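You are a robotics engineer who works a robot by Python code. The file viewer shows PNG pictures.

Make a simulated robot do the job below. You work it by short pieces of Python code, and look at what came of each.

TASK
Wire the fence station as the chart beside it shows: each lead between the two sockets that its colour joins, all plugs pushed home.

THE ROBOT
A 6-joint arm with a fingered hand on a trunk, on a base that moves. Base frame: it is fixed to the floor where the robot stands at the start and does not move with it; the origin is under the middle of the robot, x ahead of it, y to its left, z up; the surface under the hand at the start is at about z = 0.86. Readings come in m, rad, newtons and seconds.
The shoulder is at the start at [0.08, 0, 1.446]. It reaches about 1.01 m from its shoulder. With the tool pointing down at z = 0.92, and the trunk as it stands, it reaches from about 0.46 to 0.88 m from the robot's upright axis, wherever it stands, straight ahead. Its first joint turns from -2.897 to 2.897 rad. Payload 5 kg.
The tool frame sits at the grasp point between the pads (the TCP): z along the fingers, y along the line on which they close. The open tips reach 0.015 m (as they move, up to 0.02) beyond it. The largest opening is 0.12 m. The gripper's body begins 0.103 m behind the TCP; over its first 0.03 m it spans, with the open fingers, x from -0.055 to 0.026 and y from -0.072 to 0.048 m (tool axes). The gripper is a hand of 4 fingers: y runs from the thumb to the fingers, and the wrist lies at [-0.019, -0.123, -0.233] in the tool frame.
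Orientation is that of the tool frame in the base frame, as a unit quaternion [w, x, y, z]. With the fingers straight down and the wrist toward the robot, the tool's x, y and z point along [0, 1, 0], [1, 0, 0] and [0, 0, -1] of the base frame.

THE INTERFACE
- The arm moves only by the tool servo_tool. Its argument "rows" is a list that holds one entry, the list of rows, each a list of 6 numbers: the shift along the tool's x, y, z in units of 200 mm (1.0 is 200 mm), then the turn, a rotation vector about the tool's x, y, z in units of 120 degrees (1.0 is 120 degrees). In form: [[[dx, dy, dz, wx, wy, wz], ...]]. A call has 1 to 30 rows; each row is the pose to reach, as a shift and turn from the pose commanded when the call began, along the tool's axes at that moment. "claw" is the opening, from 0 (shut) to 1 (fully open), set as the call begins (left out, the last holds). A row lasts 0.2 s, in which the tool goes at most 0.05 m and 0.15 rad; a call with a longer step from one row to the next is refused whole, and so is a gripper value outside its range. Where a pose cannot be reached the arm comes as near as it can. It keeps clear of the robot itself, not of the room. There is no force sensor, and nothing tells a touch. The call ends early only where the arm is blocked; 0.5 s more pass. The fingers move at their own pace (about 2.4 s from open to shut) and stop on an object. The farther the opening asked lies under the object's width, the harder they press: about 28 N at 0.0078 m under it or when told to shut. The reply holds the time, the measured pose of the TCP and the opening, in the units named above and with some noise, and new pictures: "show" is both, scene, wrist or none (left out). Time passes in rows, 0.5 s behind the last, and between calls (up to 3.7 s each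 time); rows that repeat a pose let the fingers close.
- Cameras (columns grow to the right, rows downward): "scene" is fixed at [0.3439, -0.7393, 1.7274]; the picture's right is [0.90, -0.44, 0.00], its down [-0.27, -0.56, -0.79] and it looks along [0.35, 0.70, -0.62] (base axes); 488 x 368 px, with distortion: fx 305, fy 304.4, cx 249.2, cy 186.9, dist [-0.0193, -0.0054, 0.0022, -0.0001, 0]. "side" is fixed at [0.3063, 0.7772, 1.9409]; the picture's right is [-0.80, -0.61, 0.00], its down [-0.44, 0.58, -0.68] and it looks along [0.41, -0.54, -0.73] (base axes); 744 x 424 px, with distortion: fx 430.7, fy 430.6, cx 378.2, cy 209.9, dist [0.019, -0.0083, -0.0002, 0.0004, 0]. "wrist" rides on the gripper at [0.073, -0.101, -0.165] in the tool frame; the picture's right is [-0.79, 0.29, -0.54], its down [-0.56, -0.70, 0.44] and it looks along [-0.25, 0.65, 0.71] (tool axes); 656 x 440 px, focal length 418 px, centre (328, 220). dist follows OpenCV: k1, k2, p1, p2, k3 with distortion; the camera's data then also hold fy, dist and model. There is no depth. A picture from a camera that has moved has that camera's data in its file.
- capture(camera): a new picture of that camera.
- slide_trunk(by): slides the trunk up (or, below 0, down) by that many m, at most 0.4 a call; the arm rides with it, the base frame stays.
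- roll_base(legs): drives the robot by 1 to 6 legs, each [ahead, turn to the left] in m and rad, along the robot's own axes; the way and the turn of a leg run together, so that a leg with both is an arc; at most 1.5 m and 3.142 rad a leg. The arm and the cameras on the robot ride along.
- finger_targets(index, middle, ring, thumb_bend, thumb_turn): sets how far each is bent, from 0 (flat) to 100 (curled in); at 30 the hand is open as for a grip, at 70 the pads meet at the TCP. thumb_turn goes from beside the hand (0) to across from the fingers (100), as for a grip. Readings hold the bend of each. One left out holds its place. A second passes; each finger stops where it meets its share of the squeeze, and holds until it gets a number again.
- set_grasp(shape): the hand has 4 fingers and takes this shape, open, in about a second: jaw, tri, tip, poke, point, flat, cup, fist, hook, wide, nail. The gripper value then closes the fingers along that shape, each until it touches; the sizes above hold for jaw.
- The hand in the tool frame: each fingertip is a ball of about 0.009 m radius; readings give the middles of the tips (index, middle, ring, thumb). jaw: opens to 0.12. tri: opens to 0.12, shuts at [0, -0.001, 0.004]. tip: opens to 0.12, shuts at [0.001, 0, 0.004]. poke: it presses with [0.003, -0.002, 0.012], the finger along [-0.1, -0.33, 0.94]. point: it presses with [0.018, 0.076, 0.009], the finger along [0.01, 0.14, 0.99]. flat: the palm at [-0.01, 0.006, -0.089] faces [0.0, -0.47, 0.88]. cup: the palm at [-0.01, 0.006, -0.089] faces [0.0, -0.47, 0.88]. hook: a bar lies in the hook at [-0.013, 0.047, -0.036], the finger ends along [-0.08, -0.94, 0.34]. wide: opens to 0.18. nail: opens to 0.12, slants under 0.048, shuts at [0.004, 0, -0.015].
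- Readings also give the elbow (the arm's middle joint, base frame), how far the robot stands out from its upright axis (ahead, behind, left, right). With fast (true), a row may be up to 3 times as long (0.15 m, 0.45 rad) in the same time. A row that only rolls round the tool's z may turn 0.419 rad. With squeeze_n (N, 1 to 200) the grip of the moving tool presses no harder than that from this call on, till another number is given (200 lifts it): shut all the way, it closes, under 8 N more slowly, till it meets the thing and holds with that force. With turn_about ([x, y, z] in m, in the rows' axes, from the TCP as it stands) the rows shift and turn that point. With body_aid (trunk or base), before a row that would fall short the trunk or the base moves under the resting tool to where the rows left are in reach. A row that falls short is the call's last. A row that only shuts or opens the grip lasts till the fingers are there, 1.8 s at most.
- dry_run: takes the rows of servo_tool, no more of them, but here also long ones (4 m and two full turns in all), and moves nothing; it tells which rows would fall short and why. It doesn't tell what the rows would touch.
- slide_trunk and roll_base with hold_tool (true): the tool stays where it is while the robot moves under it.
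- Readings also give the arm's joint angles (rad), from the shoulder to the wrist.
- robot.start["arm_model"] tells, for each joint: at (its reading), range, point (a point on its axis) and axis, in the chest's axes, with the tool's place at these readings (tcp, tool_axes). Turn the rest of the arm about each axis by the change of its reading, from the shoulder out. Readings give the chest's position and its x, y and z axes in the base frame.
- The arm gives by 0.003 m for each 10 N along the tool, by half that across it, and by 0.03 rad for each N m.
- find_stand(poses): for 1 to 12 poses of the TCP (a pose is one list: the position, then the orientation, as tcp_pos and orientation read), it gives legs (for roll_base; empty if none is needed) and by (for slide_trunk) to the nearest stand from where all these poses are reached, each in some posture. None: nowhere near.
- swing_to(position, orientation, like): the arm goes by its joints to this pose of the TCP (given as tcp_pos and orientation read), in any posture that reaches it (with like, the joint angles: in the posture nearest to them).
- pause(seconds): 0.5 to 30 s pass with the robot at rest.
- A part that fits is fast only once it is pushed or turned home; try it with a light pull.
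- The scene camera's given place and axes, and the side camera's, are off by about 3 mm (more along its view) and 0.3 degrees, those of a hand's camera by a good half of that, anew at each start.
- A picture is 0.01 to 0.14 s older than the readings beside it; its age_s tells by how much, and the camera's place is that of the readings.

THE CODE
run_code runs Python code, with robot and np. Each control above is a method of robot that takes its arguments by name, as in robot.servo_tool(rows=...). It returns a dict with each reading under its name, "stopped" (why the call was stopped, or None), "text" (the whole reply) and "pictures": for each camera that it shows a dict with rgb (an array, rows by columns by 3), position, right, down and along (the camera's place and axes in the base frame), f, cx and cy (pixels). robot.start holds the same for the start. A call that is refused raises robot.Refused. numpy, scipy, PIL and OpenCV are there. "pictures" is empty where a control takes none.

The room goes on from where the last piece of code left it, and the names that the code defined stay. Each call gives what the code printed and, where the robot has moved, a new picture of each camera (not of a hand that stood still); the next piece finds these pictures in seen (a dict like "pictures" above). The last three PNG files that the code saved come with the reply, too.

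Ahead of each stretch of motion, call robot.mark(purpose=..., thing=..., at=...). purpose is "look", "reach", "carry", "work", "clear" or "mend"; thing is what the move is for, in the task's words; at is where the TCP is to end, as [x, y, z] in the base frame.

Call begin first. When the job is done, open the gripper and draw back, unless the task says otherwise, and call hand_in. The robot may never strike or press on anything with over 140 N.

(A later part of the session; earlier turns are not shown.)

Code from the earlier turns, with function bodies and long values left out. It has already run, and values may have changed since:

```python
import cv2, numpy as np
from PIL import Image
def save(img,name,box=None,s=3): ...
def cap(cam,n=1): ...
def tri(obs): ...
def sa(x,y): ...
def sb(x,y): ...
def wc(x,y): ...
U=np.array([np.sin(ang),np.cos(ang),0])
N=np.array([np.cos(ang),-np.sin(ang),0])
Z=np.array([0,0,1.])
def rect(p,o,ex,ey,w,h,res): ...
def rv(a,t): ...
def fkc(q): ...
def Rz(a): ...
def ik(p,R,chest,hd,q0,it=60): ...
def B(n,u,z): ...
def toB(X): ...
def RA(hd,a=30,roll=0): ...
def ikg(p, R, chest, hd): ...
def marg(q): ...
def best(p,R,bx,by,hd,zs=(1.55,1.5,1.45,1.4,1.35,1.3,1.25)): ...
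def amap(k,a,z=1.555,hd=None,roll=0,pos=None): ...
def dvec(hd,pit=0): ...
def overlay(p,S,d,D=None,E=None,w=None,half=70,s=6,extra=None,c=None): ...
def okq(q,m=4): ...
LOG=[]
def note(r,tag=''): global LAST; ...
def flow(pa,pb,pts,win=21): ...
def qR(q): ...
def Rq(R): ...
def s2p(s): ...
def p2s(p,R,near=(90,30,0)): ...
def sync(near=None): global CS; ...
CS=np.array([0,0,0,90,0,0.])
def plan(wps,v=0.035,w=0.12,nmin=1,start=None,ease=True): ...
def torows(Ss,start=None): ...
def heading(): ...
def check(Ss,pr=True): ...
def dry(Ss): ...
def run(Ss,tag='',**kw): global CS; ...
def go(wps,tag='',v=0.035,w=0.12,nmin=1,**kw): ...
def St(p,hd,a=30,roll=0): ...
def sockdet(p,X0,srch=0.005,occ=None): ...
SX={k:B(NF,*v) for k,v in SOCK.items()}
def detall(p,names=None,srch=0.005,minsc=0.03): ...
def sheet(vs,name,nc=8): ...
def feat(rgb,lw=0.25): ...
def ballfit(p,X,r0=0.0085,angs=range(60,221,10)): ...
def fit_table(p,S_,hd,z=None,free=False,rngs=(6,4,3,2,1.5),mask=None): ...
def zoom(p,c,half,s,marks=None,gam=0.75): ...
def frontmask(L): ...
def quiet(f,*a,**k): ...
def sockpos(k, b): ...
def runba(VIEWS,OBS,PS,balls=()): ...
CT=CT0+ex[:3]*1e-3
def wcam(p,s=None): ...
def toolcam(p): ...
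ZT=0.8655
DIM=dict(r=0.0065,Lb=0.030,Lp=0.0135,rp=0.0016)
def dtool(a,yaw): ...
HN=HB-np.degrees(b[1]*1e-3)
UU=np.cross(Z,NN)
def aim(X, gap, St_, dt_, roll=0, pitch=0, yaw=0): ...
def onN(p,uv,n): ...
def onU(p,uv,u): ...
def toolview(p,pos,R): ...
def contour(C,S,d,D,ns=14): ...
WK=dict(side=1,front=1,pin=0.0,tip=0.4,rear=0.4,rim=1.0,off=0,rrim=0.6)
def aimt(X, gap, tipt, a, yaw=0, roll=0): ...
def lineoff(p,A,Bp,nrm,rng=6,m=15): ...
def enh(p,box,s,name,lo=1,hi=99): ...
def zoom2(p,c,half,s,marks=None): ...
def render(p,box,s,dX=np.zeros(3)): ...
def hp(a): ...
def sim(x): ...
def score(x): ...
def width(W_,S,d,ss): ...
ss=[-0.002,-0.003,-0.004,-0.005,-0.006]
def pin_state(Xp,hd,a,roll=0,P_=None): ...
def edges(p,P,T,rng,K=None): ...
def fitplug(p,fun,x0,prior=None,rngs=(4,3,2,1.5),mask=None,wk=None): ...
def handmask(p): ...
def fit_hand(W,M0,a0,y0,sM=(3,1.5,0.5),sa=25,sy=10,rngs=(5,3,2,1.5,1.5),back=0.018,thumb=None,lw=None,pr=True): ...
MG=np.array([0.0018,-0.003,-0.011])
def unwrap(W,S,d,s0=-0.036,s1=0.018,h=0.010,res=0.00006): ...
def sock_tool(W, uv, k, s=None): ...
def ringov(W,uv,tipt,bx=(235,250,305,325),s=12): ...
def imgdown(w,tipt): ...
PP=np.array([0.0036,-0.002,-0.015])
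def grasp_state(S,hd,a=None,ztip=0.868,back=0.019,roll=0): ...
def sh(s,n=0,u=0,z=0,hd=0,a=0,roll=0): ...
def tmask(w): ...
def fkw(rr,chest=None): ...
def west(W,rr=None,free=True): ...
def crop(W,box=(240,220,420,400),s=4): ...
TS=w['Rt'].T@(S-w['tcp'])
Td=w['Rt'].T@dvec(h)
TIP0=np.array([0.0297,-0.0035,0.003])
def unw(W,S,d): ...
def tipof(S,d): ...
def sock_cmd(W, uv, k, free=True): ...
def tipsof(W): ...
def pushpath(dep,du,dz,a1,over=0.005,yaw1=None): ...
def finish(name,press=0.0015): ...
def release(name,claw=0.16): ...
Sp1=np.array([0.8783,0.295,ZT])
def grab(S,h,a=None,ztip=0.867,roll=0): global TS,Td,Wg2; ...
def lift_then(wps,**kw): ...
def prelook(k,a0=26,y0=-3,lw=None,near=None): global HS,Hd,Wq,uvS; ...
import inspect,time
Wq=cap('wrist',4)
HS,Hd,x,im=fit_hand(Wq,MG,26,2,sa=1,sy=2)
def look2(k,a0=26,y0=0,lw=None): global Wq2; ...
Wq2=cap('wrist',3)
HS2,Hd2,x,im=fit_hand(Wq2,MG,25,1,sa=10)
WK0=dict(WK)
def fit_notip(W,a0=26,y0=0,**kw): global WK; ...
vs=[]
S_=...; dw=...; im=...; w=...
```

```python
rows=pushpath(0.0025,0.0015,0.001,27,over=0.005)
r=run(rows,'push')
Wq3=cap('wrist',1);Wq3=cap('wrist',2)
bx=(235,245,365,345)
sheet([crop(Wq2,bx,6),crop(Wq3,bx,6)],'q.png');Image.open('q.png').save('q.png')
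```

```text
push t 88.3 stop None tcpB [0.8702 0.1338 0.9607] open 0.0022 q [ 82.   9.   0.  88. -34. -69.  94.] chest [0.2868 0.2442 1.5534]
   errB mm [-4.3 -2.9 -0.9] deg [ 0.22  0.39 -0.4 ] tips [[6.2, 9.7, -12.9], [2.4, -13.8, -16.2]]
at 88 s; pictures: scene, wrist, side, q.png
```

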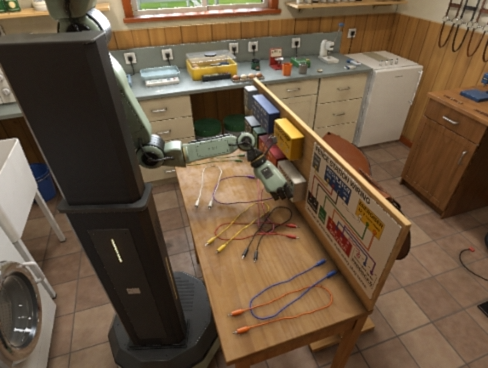

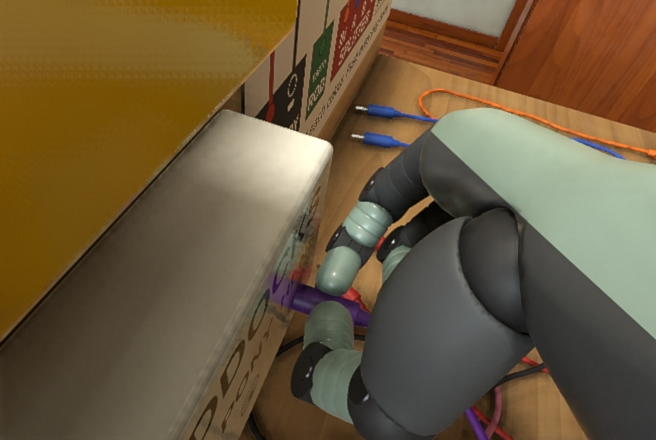

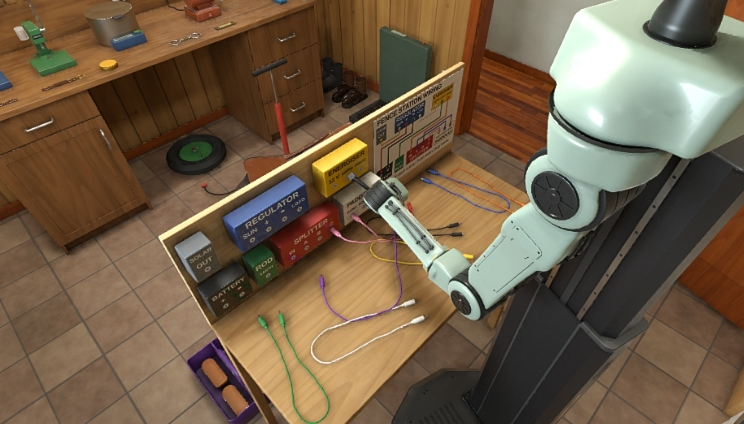

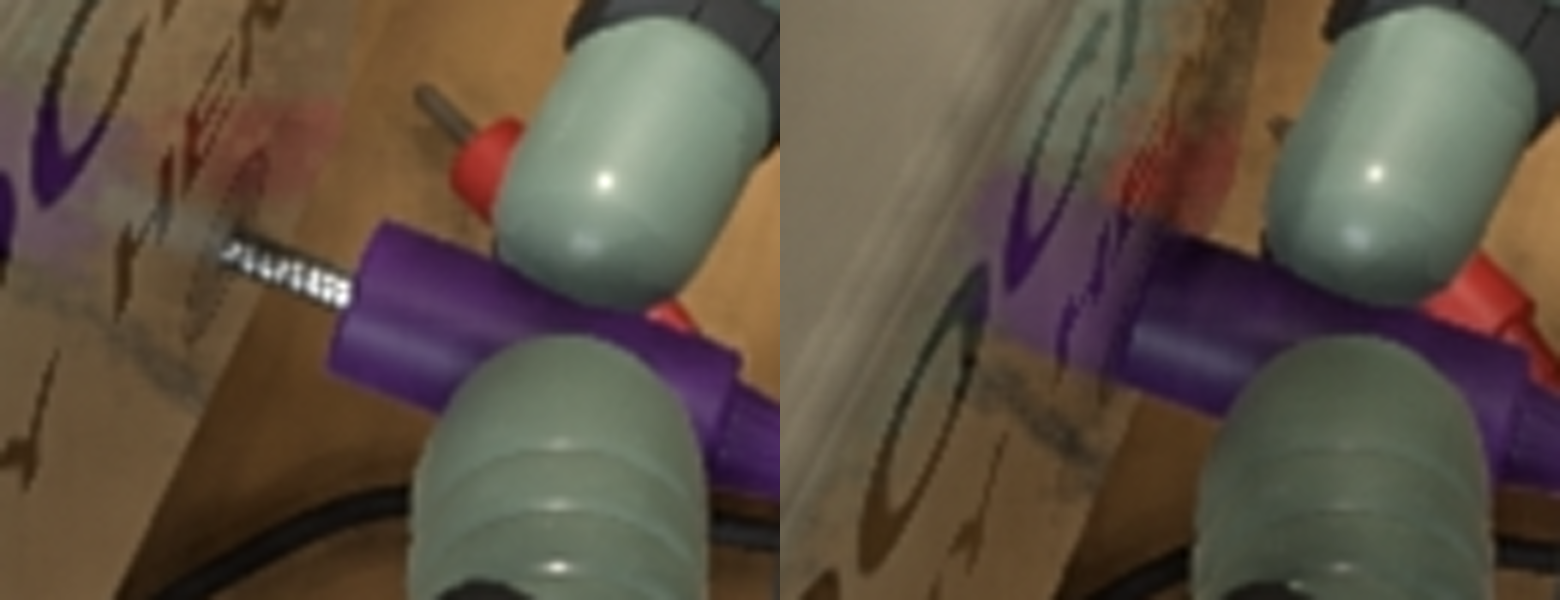

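```python
Wp=finish('purple',press=0)
Wp=cap('wrist',2)
sheet([crop(Wq3,bx,6),crop(Wp,bx,6)],'q.png');Image.open('q.png').save('q.png')
Sd=cap('side',3)
Image.fromarray(rect(Sd,B(0.95,0.75,ZT),-U,-N,1.1,0.48,0.0008)).save('a.png')
```

```text
pull t 89.6 stop None tcpB [0.8684 0.1358 0.9622] open 0.0034 q [ 82.   8.   0.  89. -34. -68.  93.] chest [0.2888 0.2437 1.5536]
   errB mm [ 1.6 -0.9  0.6] deg [0.13 0.14 0.04] tips [[4.7, 9.7, -14.7], [4.0, -15.1, -16.1]]
at 90 s; pictures: scene, wrist, side, q.png, a.png
```

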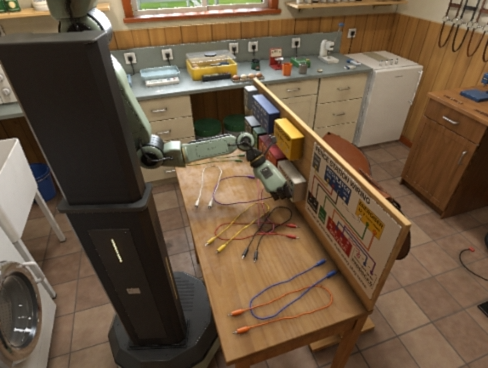

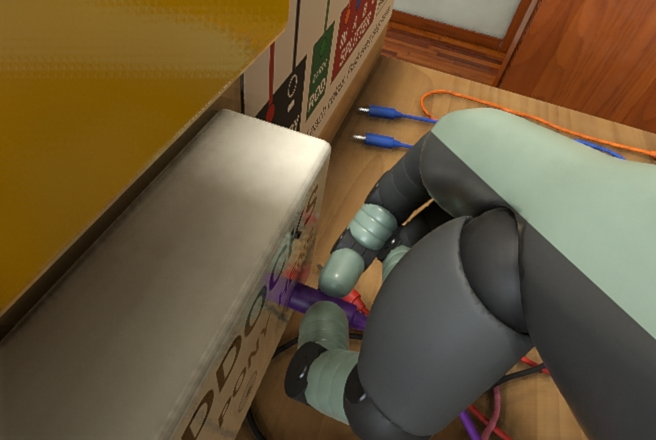

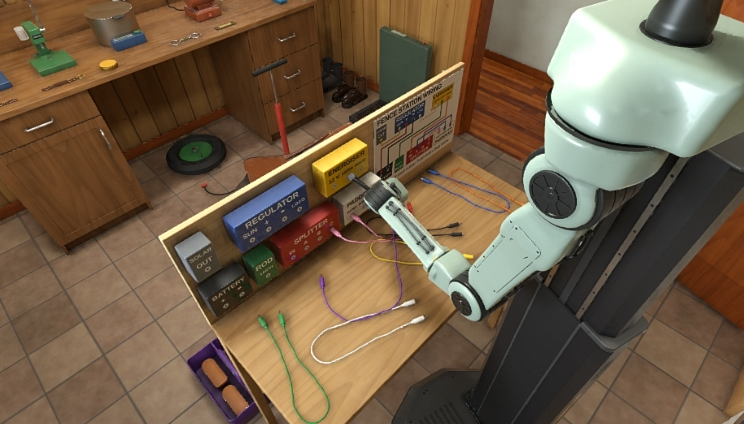

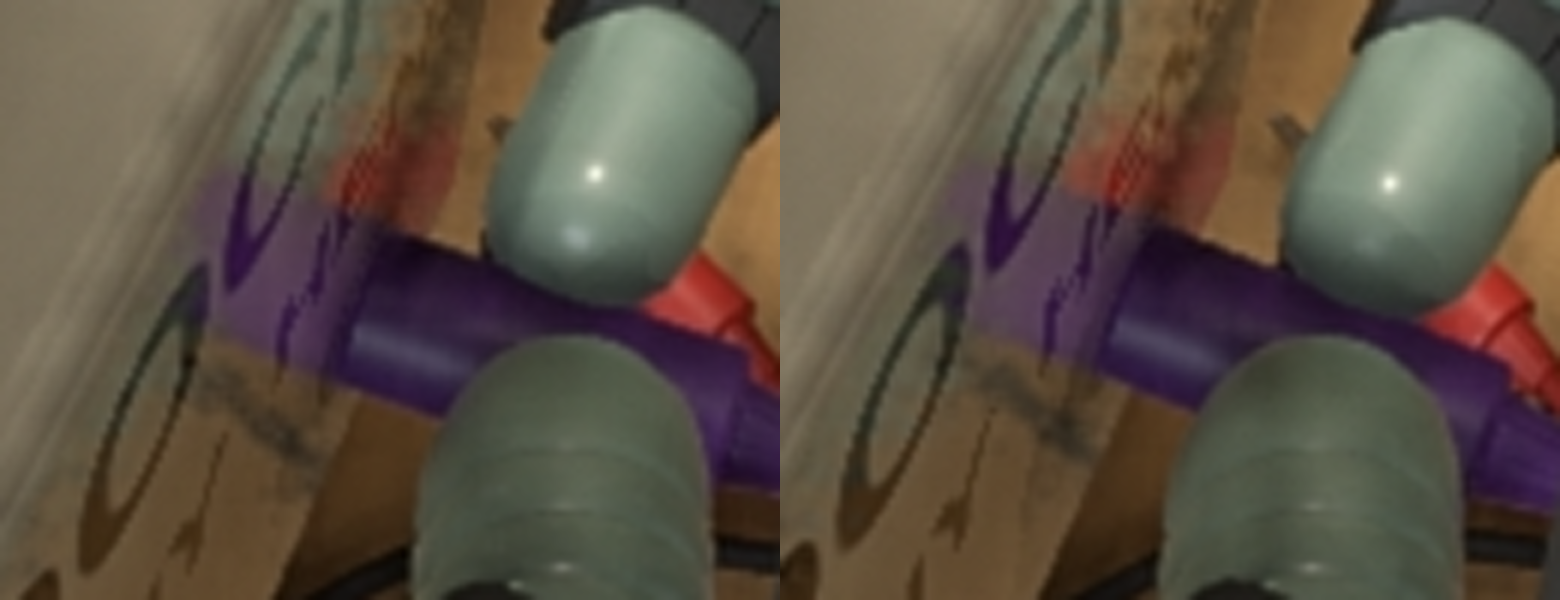

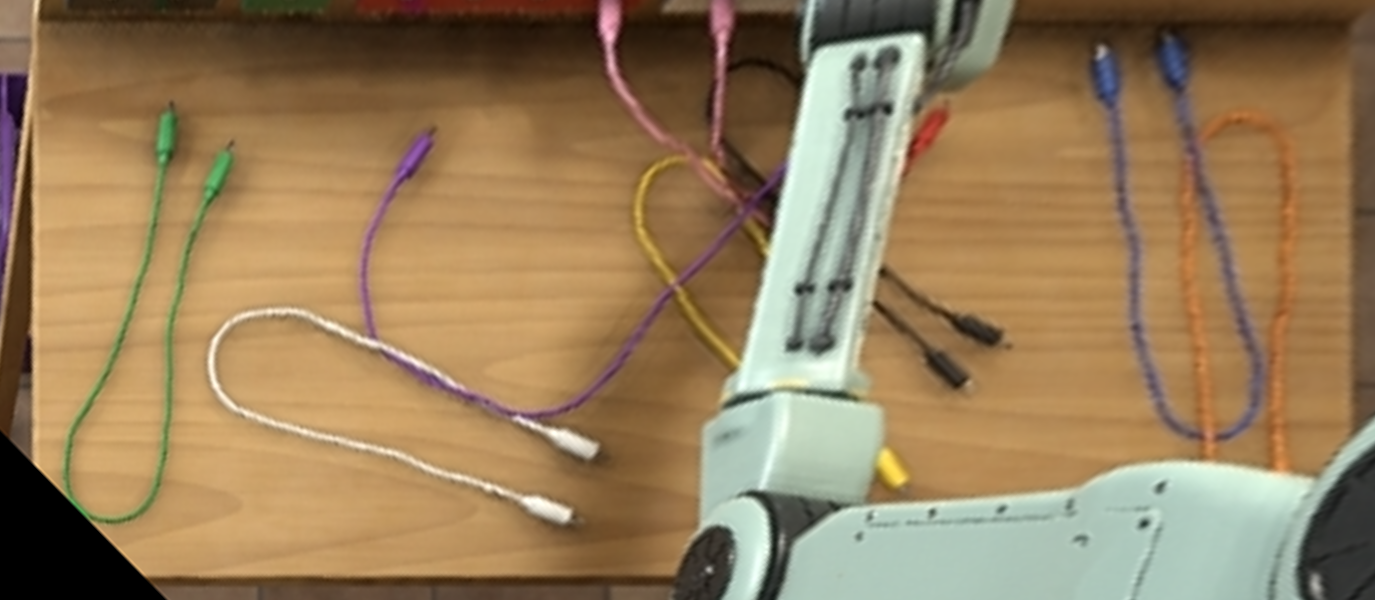

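```python
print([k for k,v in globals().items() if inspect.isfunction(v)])
for t,r in LOG:
    if t in('down','close5','push','press'):
        R=qR(r['orientation']);print(t,r['time'],'tcp',toB(r['tcp_pos']),'cam',toB(np.array(r['tcp_pos'])+R@CT))
print('Sp1',toB(np.r_[Sp1[:2],ZT]))
for a,hd in[(32,-40),(30,-36),(28,-36),(32,-34)]:
    gs=grasp_state(np.r_[Sp1[:2],ZT],hd,a=a,ztip=0.867);p,R=s2p(gs);print(a,hd,toB(p),toB(p+R@CT),np.degrees(ikg(p,R,np.array(LAST['chest position']),heading())).round())
save(Sd['rgb'],'a.png',(300,130,480,260),8)
Sc=cap('scene',3);save(Sc['rgb'],'b.png',(200,100,340,230),8)
```

```text
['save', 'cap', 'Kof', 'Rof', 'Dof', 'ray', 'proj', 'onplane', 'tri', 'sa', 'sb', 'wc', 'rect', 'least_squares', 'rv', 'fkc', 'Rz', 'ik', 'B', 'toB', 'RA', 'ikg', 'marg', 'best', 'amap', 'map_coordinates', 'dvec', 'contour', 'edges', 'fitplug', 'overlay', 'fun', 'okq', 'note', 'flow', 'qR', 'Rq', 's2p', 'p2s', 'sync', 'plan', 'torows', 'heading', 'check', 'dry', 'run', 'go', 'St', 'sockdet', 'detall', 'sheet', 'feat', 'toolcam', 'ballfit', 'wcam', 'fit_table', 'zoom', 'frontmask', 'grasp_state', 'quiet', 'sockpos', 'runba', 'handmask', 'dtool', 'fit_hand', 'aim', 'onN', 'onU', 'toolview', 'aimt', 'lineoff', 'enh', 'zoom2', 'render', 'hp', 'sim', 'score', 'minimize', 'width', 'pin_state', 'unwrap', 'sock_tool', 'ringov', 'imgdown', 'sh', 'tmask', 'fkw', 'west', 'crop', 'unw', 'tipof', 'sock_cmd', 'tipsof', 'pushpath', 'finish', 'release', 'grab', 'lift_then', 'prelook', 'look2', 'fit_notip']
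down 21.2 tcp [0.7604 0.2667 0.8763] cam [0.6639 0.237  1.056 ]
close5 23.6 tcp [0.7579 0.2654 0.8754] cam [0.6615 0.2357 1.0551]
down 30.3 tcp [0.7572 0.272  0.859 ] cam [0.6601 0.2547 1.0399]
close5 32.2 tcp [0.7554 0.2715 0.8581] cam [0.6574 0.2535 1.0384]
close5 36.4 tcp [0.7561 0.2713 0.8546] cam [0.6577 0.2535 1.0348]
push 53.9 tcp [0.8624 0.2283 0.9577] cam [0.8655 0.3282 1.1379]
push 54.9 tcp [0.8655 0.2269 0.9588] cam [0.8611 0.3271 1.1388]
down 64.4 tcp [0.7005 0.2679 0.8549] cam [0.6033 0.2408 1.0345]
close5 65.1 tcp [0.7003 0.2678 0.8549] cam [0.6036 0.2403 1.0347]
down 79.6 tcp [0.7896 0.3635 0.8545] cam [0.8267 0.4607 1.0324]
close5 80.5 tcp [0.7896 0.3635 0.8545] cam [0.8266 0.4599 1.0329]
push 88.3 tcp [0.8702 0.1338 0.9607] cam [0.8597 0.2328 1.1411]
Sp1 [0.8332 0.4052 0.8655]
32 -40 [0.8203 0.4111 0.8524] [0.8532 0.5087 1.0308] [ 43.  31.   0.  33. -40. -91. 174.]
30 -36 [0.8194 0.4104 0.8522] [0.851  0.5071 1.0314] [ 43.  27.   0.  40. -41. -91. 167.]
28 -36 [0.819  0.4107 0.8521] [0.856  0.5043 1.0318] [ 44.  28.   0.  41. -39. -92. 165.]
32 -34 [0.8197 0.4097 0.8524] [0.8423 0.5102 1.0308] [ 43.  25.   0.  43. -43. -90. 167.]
at 90 s; pictures: a.png, b.png
```

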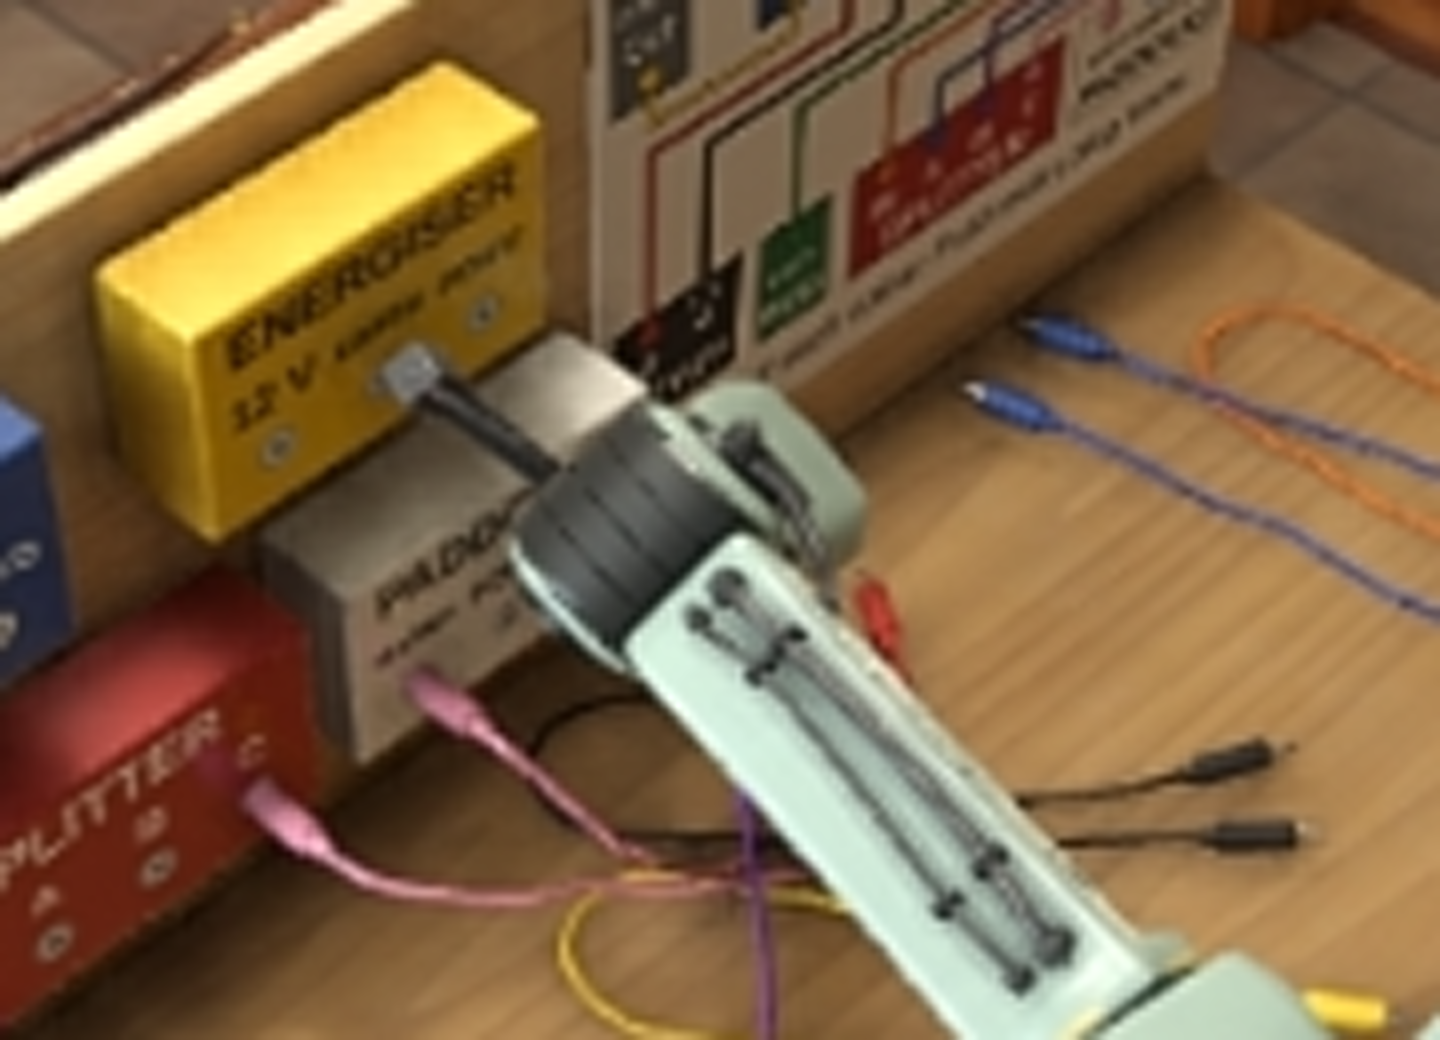

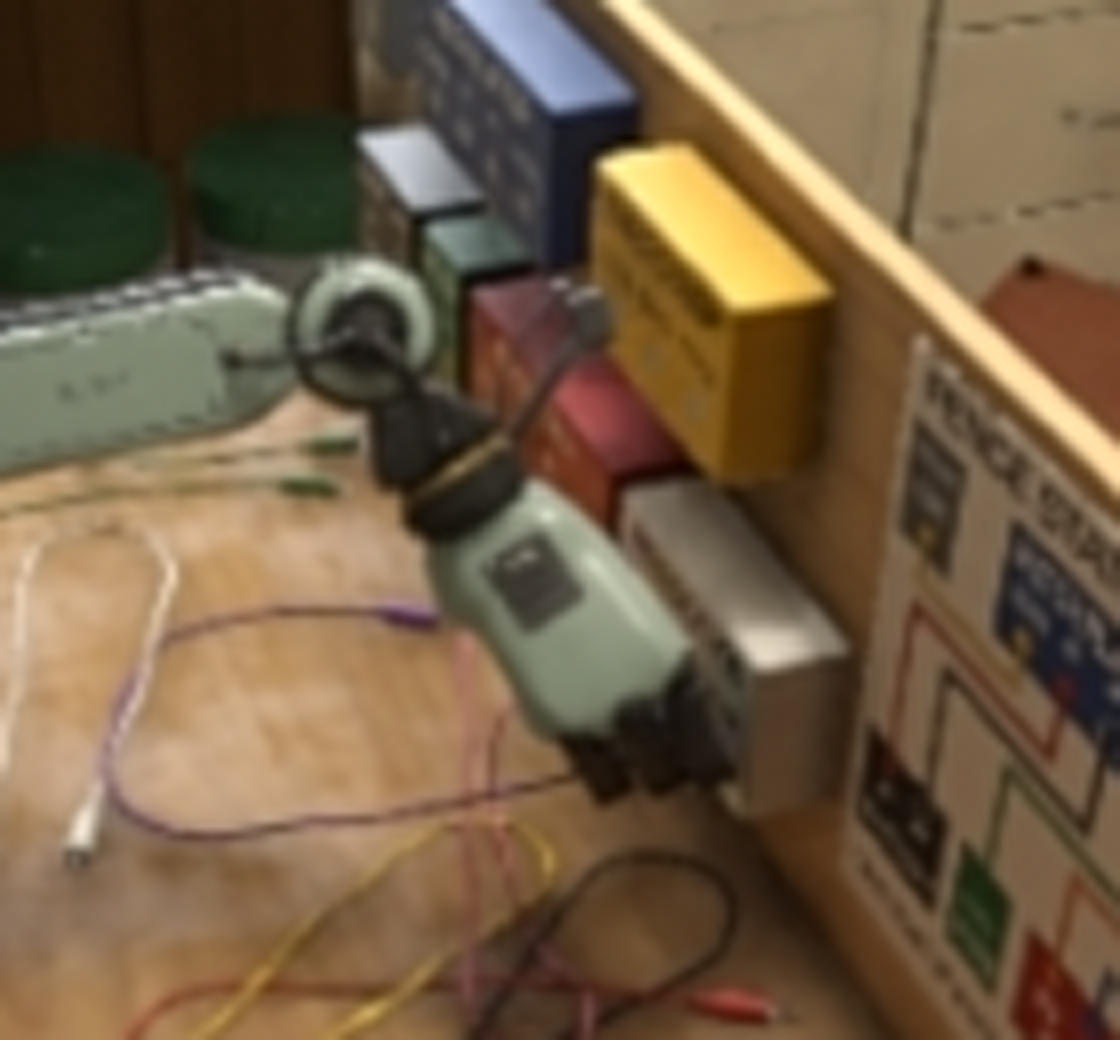

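```python
def relrows(): return [sh(CS,n=-0.002),sh(CS,n=-0.007,z=0.002),sh(CS,n=-0.018,z=0.009)]
def SB(n,u,z,hd,a,roll=0): return St(B(n,u,z),hd,a,roll)
def camB(rows):
    c=np.array([toB(s2p(s)[0]+s2p(s)[1]@CT) for s in rows]);print('cam n max %.3f at'%c[:,0].max(),c[c[:,0].argmax()]);return c
S1=np.r_[Sp1[:2],ZT];hd1=-39.5
gs=grasp_state(S1,-38,a=30,ztip=0.867);pre=sh(gs,z=0.014)
rr=relrows()
rows=plan([SB(0.80,0.15,1.02,HN,28),SB(0.79,0.33,1.02,HN-12,29),SB(0.80,0.415,0.96,-36,30),sh(gs,z=0.04),pre],start=rr[-1],v=0.04)
check(rows);camB(rows);print(np.array([toB(s[:3]) for s in rows]).round(3))
robot.mark(purpose='clear',thing='purple plug in HENS',at=rr[-1][:3].tolist())
r=run(rr,'release',claw=0.16,squeeze_n=200)
Wr=cap('wrist',1)
robot.mark(purpose='reach',thing='second purple plug',at=pre[:3].tolist())
r=run(rows,'fly')
Wg=cap('wrist',1);Wg=cap('wrist',3);w=west(Wg);S1,hd1,im=fit_table(w,S1,hd1,mask=tmask(w))
sheet([crop(Wr,(235,245,365,345),5),im],'q.png');Image.open('q.png').save('q.png')
```

```text
rows 12 qmin [  43.   -1.    0.   43.  -47. -109.   92.] qmax [ 82.  27.   0. 109. -34. -73. 167.]
cam n max 0.855 at [0.8545 0.5064 1.0454]
[[0.834 0.143 0.985]
 [0.812 0.167 1.006]
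 [0.8   0.202 1.017]
 [0.795 0.241 1.02 ]
 [0.793 0.28  1.018]
 [0.793 0.319 1.012]
 [0.794 0.356 1.   ]
 [0.797 0.388 0.978]
 [0.804 0.41  0.946]
 [0.814 0.412 0.909]
 [0.819 0.411 0.88 ]
 [0.82  0.411 0.866]]
release t 90.7 stop None tcpB [0.8493 0.1381 0.9707] open 0.0194 q [ 83.   5.   0.  94. -34. -70.  92.] chest [0.2873 0.2441 1.5537]
   errB mm [0.6 1.4 0.1] deg [ 0.16  0.14 -0.07] tips [[4.4, 18.7, -13.6], [3.5, -21.0, -15.6]]
fly t 93.7 stop None tcpB [0.82   0.4109 0.8668] open 0.02 q [ 44.  27.   0.  43. -40. -94. 166.] chest [0.2875 0.244  1.5537]
   errB mm [0.4 0.  0.6] deg [-0.05  0.08 -0.09] tips [[4.0, 20.1, -13.4], [2.9, -20.0, -16.2]]
plug S [0.8823 0.2977 0.8655] hd -42.1 [ 6.45 30.06 13.22] e 0.91
at 94 s; pictures: scene, wrist, side, q.png
```

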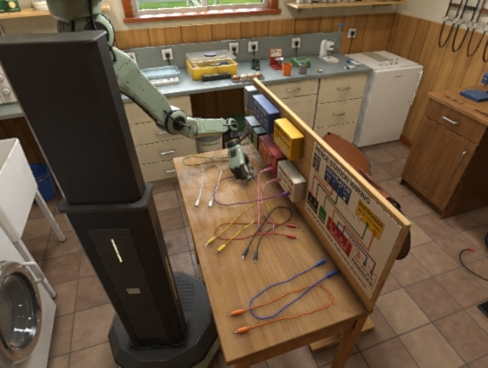

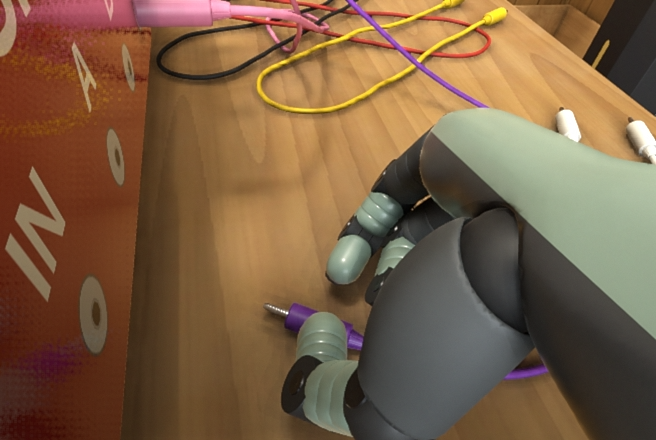

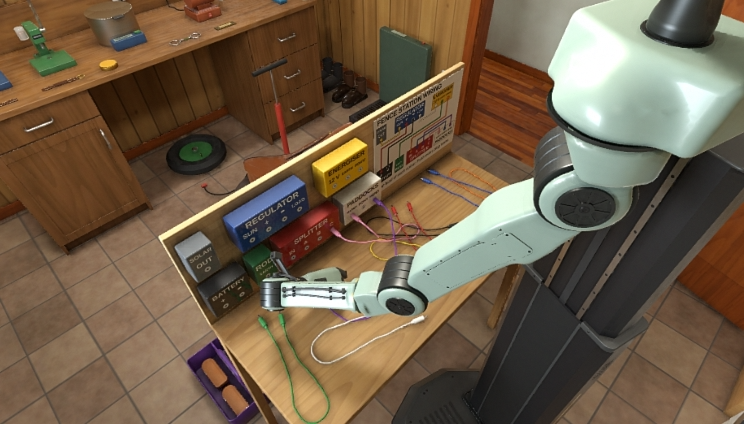

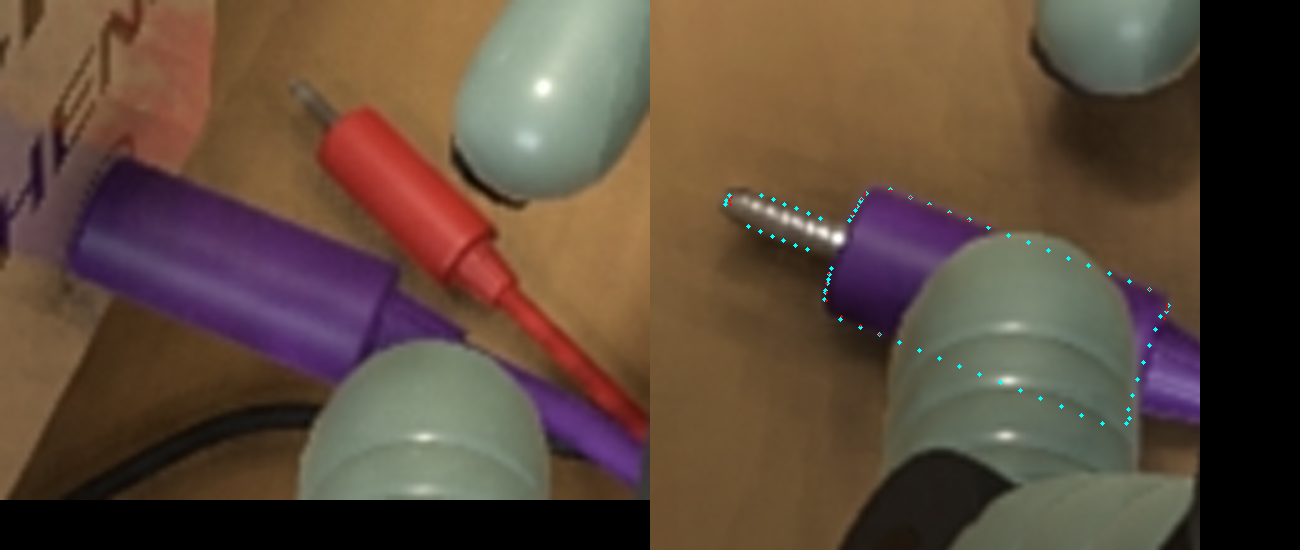

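```python
def grab(S,h,a=None,ztip=0.867,roll=0,hh=None,lw=None):
    global TS,Td,Wg2
    w0=west(Wg);off=w0['tcp']-CS[:3];off[2]=0
    hh=h if hh is None else hh
    X=S-off*0.6-dvec(h)*0.019
    gs=grasp_state(X+dvec(hh)*0.019,hh,a=a,ztip=ztip,roll=roll)
    rows=plan([gs],v=0.008);assert check(rows)
    r=run(rows,'down');print(r['bend'])
    Wg1=cap('wrist',1)
    r=run([CS.copy()],'close5',claw=0.0,squeeze_n=5);print(r['bend'])
    Wg2=cap('wrist',1);Wg2=cap('wrist',3)
    w=west(Wg2)
    if lw: w['lw']=lw
    S,h,im=fit_table(w,S,h,mask=tmask(w))
    TS=w['Rt'].T@(S-w['tcp']);Td=w['Rt'].T@dvec(h);print('S',TS*1e3,'M',(TS-0.018*Td)*1e3,np.degrees([np.arctan2(Td[2],Td[0]),np.arcsin(Td[1])]),'tcp z',w['tcp'][2],'PP z',(w['tcp']+w['Rt']@PP)[2])
    sheet([crop(Wg1,s=3),crop(Wg2,s=3),im],'g.png')
grab(S1,hd1,a=30,hh=-39.5)
```

```text
rows 4 qmin [ 43.  28.   0.  31. -40. -94. 168.] qmax [ 44.  33.   0.  41. -39. -90. 172.]
down t 94.8 stop None tcpB [0.8208 0.4137 0.8545] open 0.0201 q [ 44.  32.   0.  32. -39. -91. 171.] chest [0.2869 0.2438 1.5538]
   errB mm [-2.4 -1.3  2.3] deg [-0.3   0.02 -0.03] tips [[3.9, 19.3, -15.2], [3.6, -19.0, -16.9]]
[72.0, 93.0, 95.0, 48.0, 100.0]
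close5 t 95.5 stop None tcpB [0.8222 0.4136 0.8538] open 0.0112 q [ 44.  32.   0.  32. -39. -91. 171.] chest [0.2873 0.2441 1.5537]
   errB mm [-1.1 -1.5  1.6] deg [-0.05 -0.04 -0.08] tips [[4.8, 12.5, -13.8], [3.7, -17.0, -17.3]]
[74.0, 93.0, 95.0, 48.0, 100.0]
plug S [0.8814 0.2967 0.8655] hd -40.1 [ 6.46 30.02 13.58] e 0.99
S [18.6067 -0.9389 -2.5306] M [  3.027   -1.0776 -11.5447] [30.0529  0.4416] tcp z 0.8539969738955397 PP z 0.8687730381945727
at 96 s; pictures: scene, wrist, side, g.png
```

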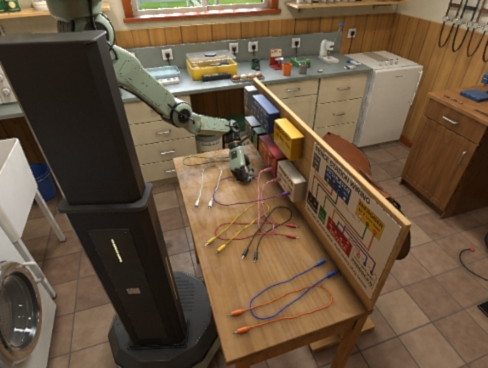

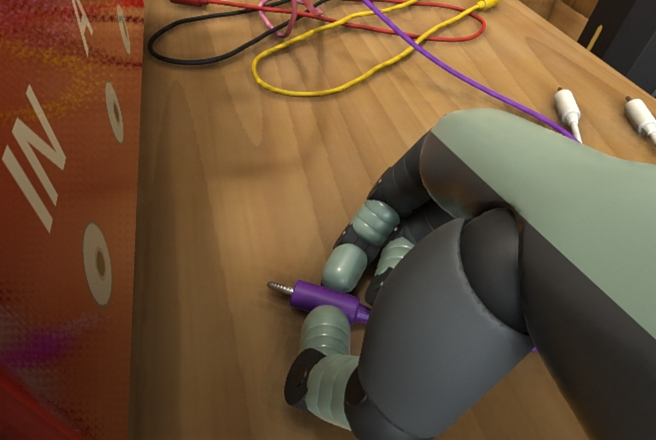

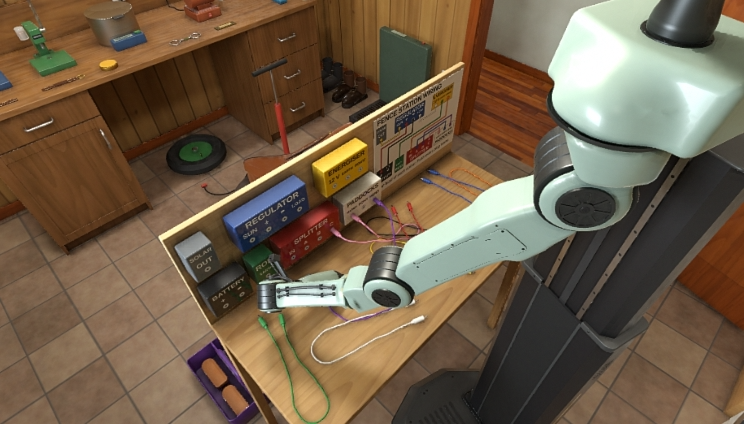

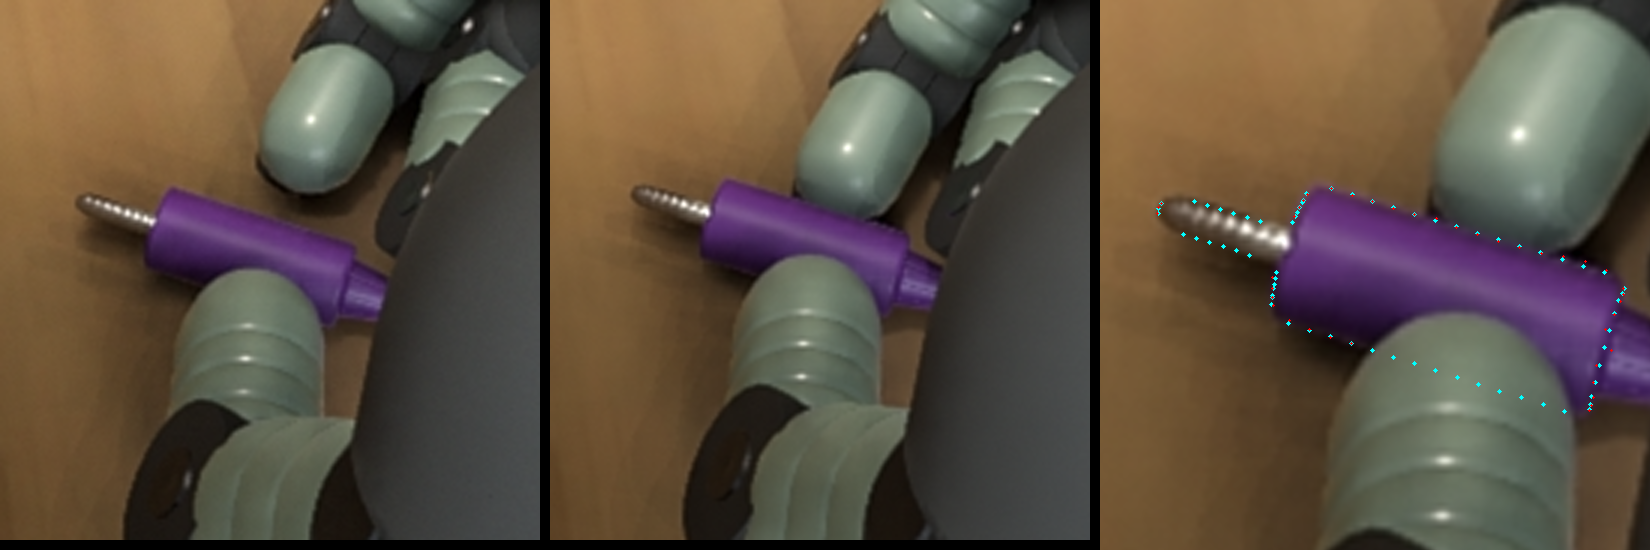

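```python
s1=aimt(SX['B'],0.012,TIP0,27,0)
rows=lift_then([SB(0.805,0.405,0.92,-32,29),sh(s1,n=-0.035,u=0.005),s1]);check(rows);camB(rows)
robot.mark(purpose='carry',thing='purple plug to B',at=s1[:3].tolist())
r=run(rows,'carry',claw=0.0,squeeze_n=24)
cap('wrist');Xw=prelook('B',a0=25,y0=0,near=['A'])
```

```text
rows 9 qmin [  43.    7.    0.   32.  -45. -100.  119.] qmax [ 52.  32.   0.  89. -39. -88. 172.]
cam n max 0.861 at [0.8606 0.5097 1.0334]
carry t 97.9 stop None tcpB [0.8472 0.358  0.9592] open 0.004 q [ 52.   9.   0.  88. -44. -88. 118.] chest [0.288  0.2445 1.5553]
   errB mm [ 0.8 -0.5  1. ] deg [-0.09  0.23 -0.01] tips [[5.1, 9.8, -13.4], [3.6, -14.3, -16.9]]
hand: x [ 1.94  1.12  0.47 17.28  3.21 -0.11] S [20.5 -0.9 -4.4] tip [33.4 -0.1 -0.4] dist 196.2 e 1.05
   B [246.6 282.2] [-0.  -3.6 -5. ] 0.049
   A [195.47 380.17] [ 0.  -2.  -5.1] 0.047
sock in tool [38.3 -3.4  8.5] dist 201.2 vs map [-1.4 -0.7  0. ] act-cmd [ 0.4 -0.6  1.2]
tip-socket [-8.4 -3.3  5.8] width [13.11 13.1  13.11 13.1  13.01]
plug in world: left -3.3 up 9.4
at 98 s; pictures: scene, wrist, side, q.png
```

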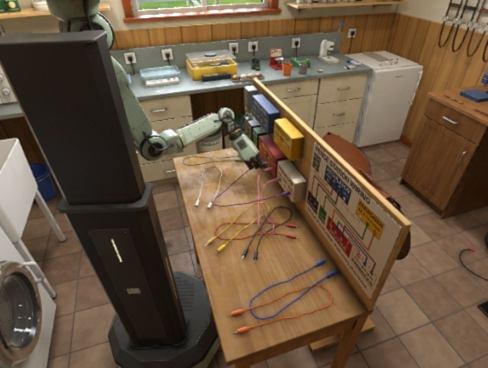

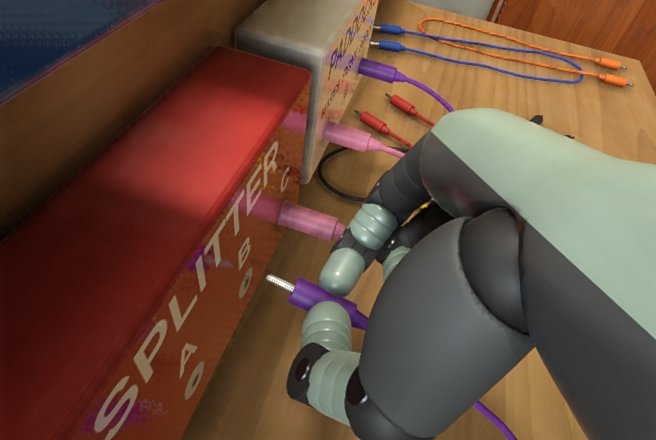

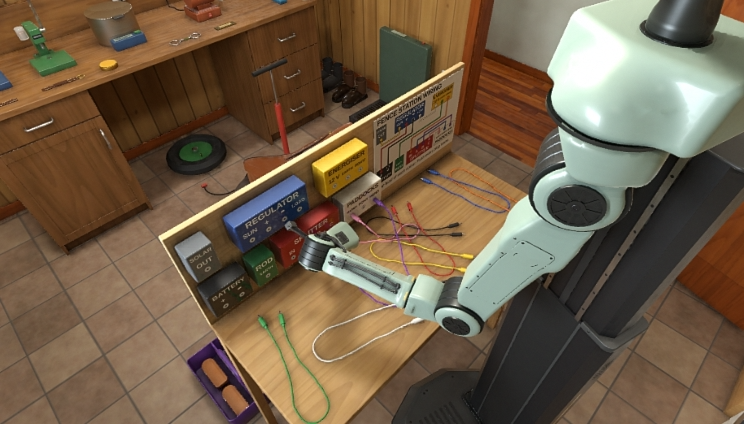

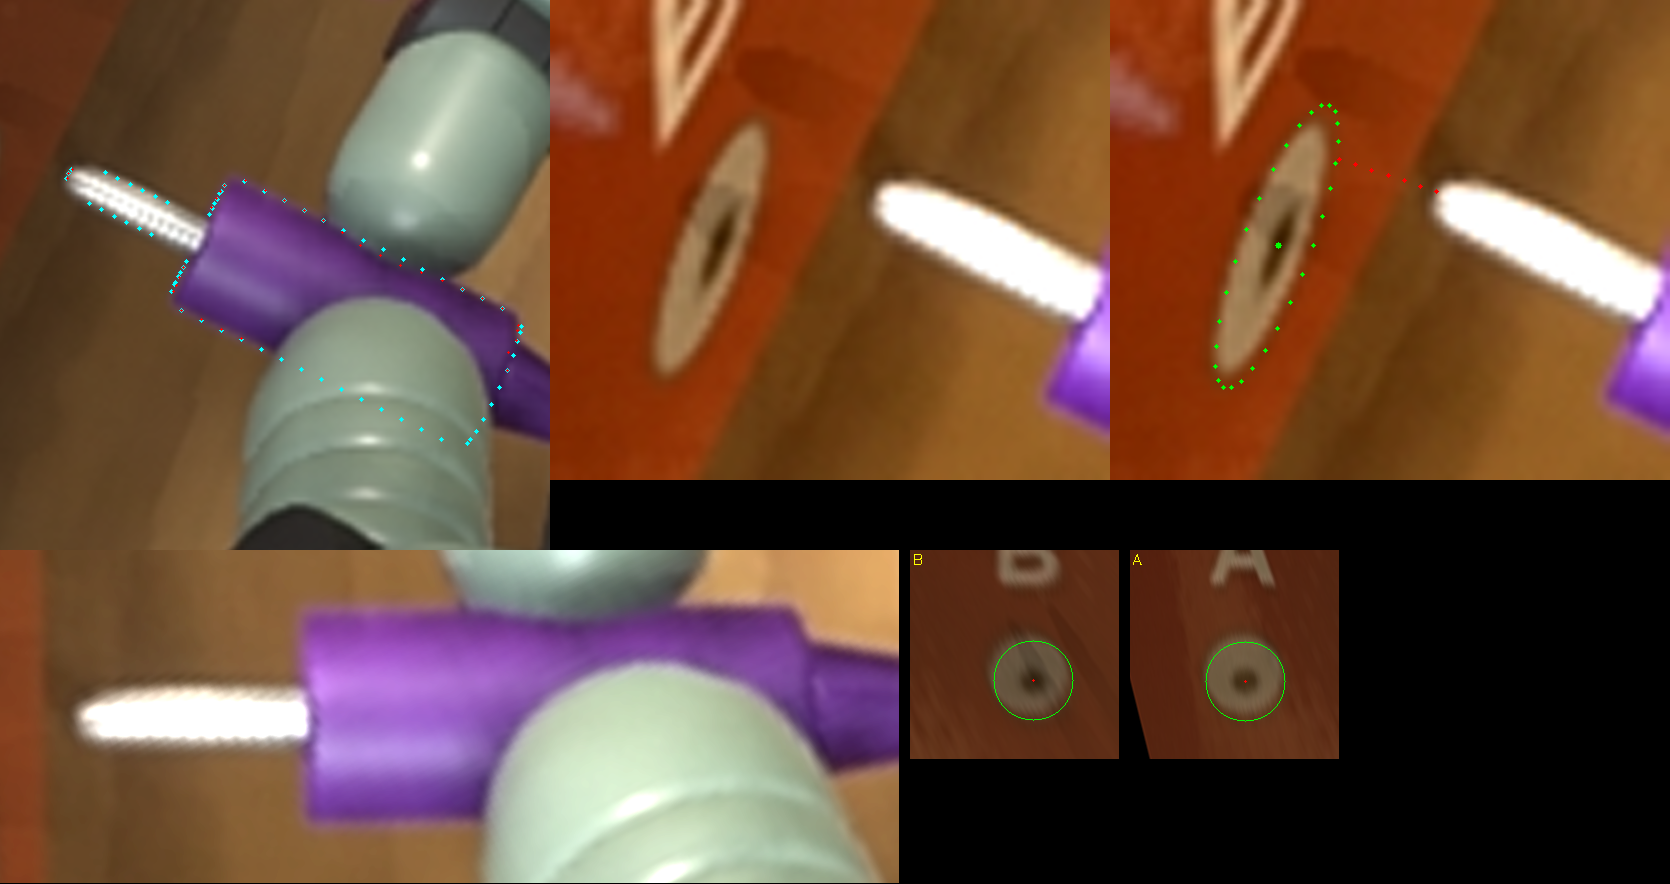

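```python
s1=aimt(Xw,0.003,tipof(HS,Hd),21.5,2.5)
rows=plan([s1],v=0.005,w=0.05);check(rows);camB(rows);print(toB(s1[:3]),toB(CS[:3]))
r=run(rows,'near')
cap('wrist');Xw=prelook('B',a0=18,y0=2,near=['A'])
```

```text
rows 4 qmin [ 53.   9.   0.  85. -43. -90. 113.] qmax [ 53.  11.   0.  87. -41. -88. 118.]
cam n max 0.855 at [0.8546 0.4606 1.1352]
[0.8506 0.3604 0.9552] [0.8464 0.3584 0.9582]
near t 99.2 stop None tcpB [0.8515 0.3599 0.9541] open 0.0044 q [ 54.  11.   0.  86. -41. -90. 113.] chest [0.288  0.2442 1.5553]
   errB mm [ 0.9 -0.4 -1.1] deg [ 0.18 -0.07 -0.17] tips [[5.1, 9.8, -13.4], [4.4, -13.8, -17.2]]
hand: x [ 1.6   0.56  0.48 25.57  8.56 -0.16] S [19.2  0.2 -2.4] tip [31.3  2.3  3.4] dist 201.1 e 1.14
   B [261.58 269.62] [ 0.  -5.4 -7.9] 0.028
   A [207.45 365.8 ] [ 0.  -3.  -8.6] 0.035
sock in tool [36.9  0.5 -1.4] dist 195.0 vs map [-1.4 -0.5  0.1] act-cmd [ 0.5  0.1 -1.1]
tip-socket [-3.4 -1.9 -6.6] width [13.23 13.13 13.04 13.01 12.92]
plug in world: left -6.3 up -3.9
at 99 s; pictures: scene, wrist, side, q.png
```

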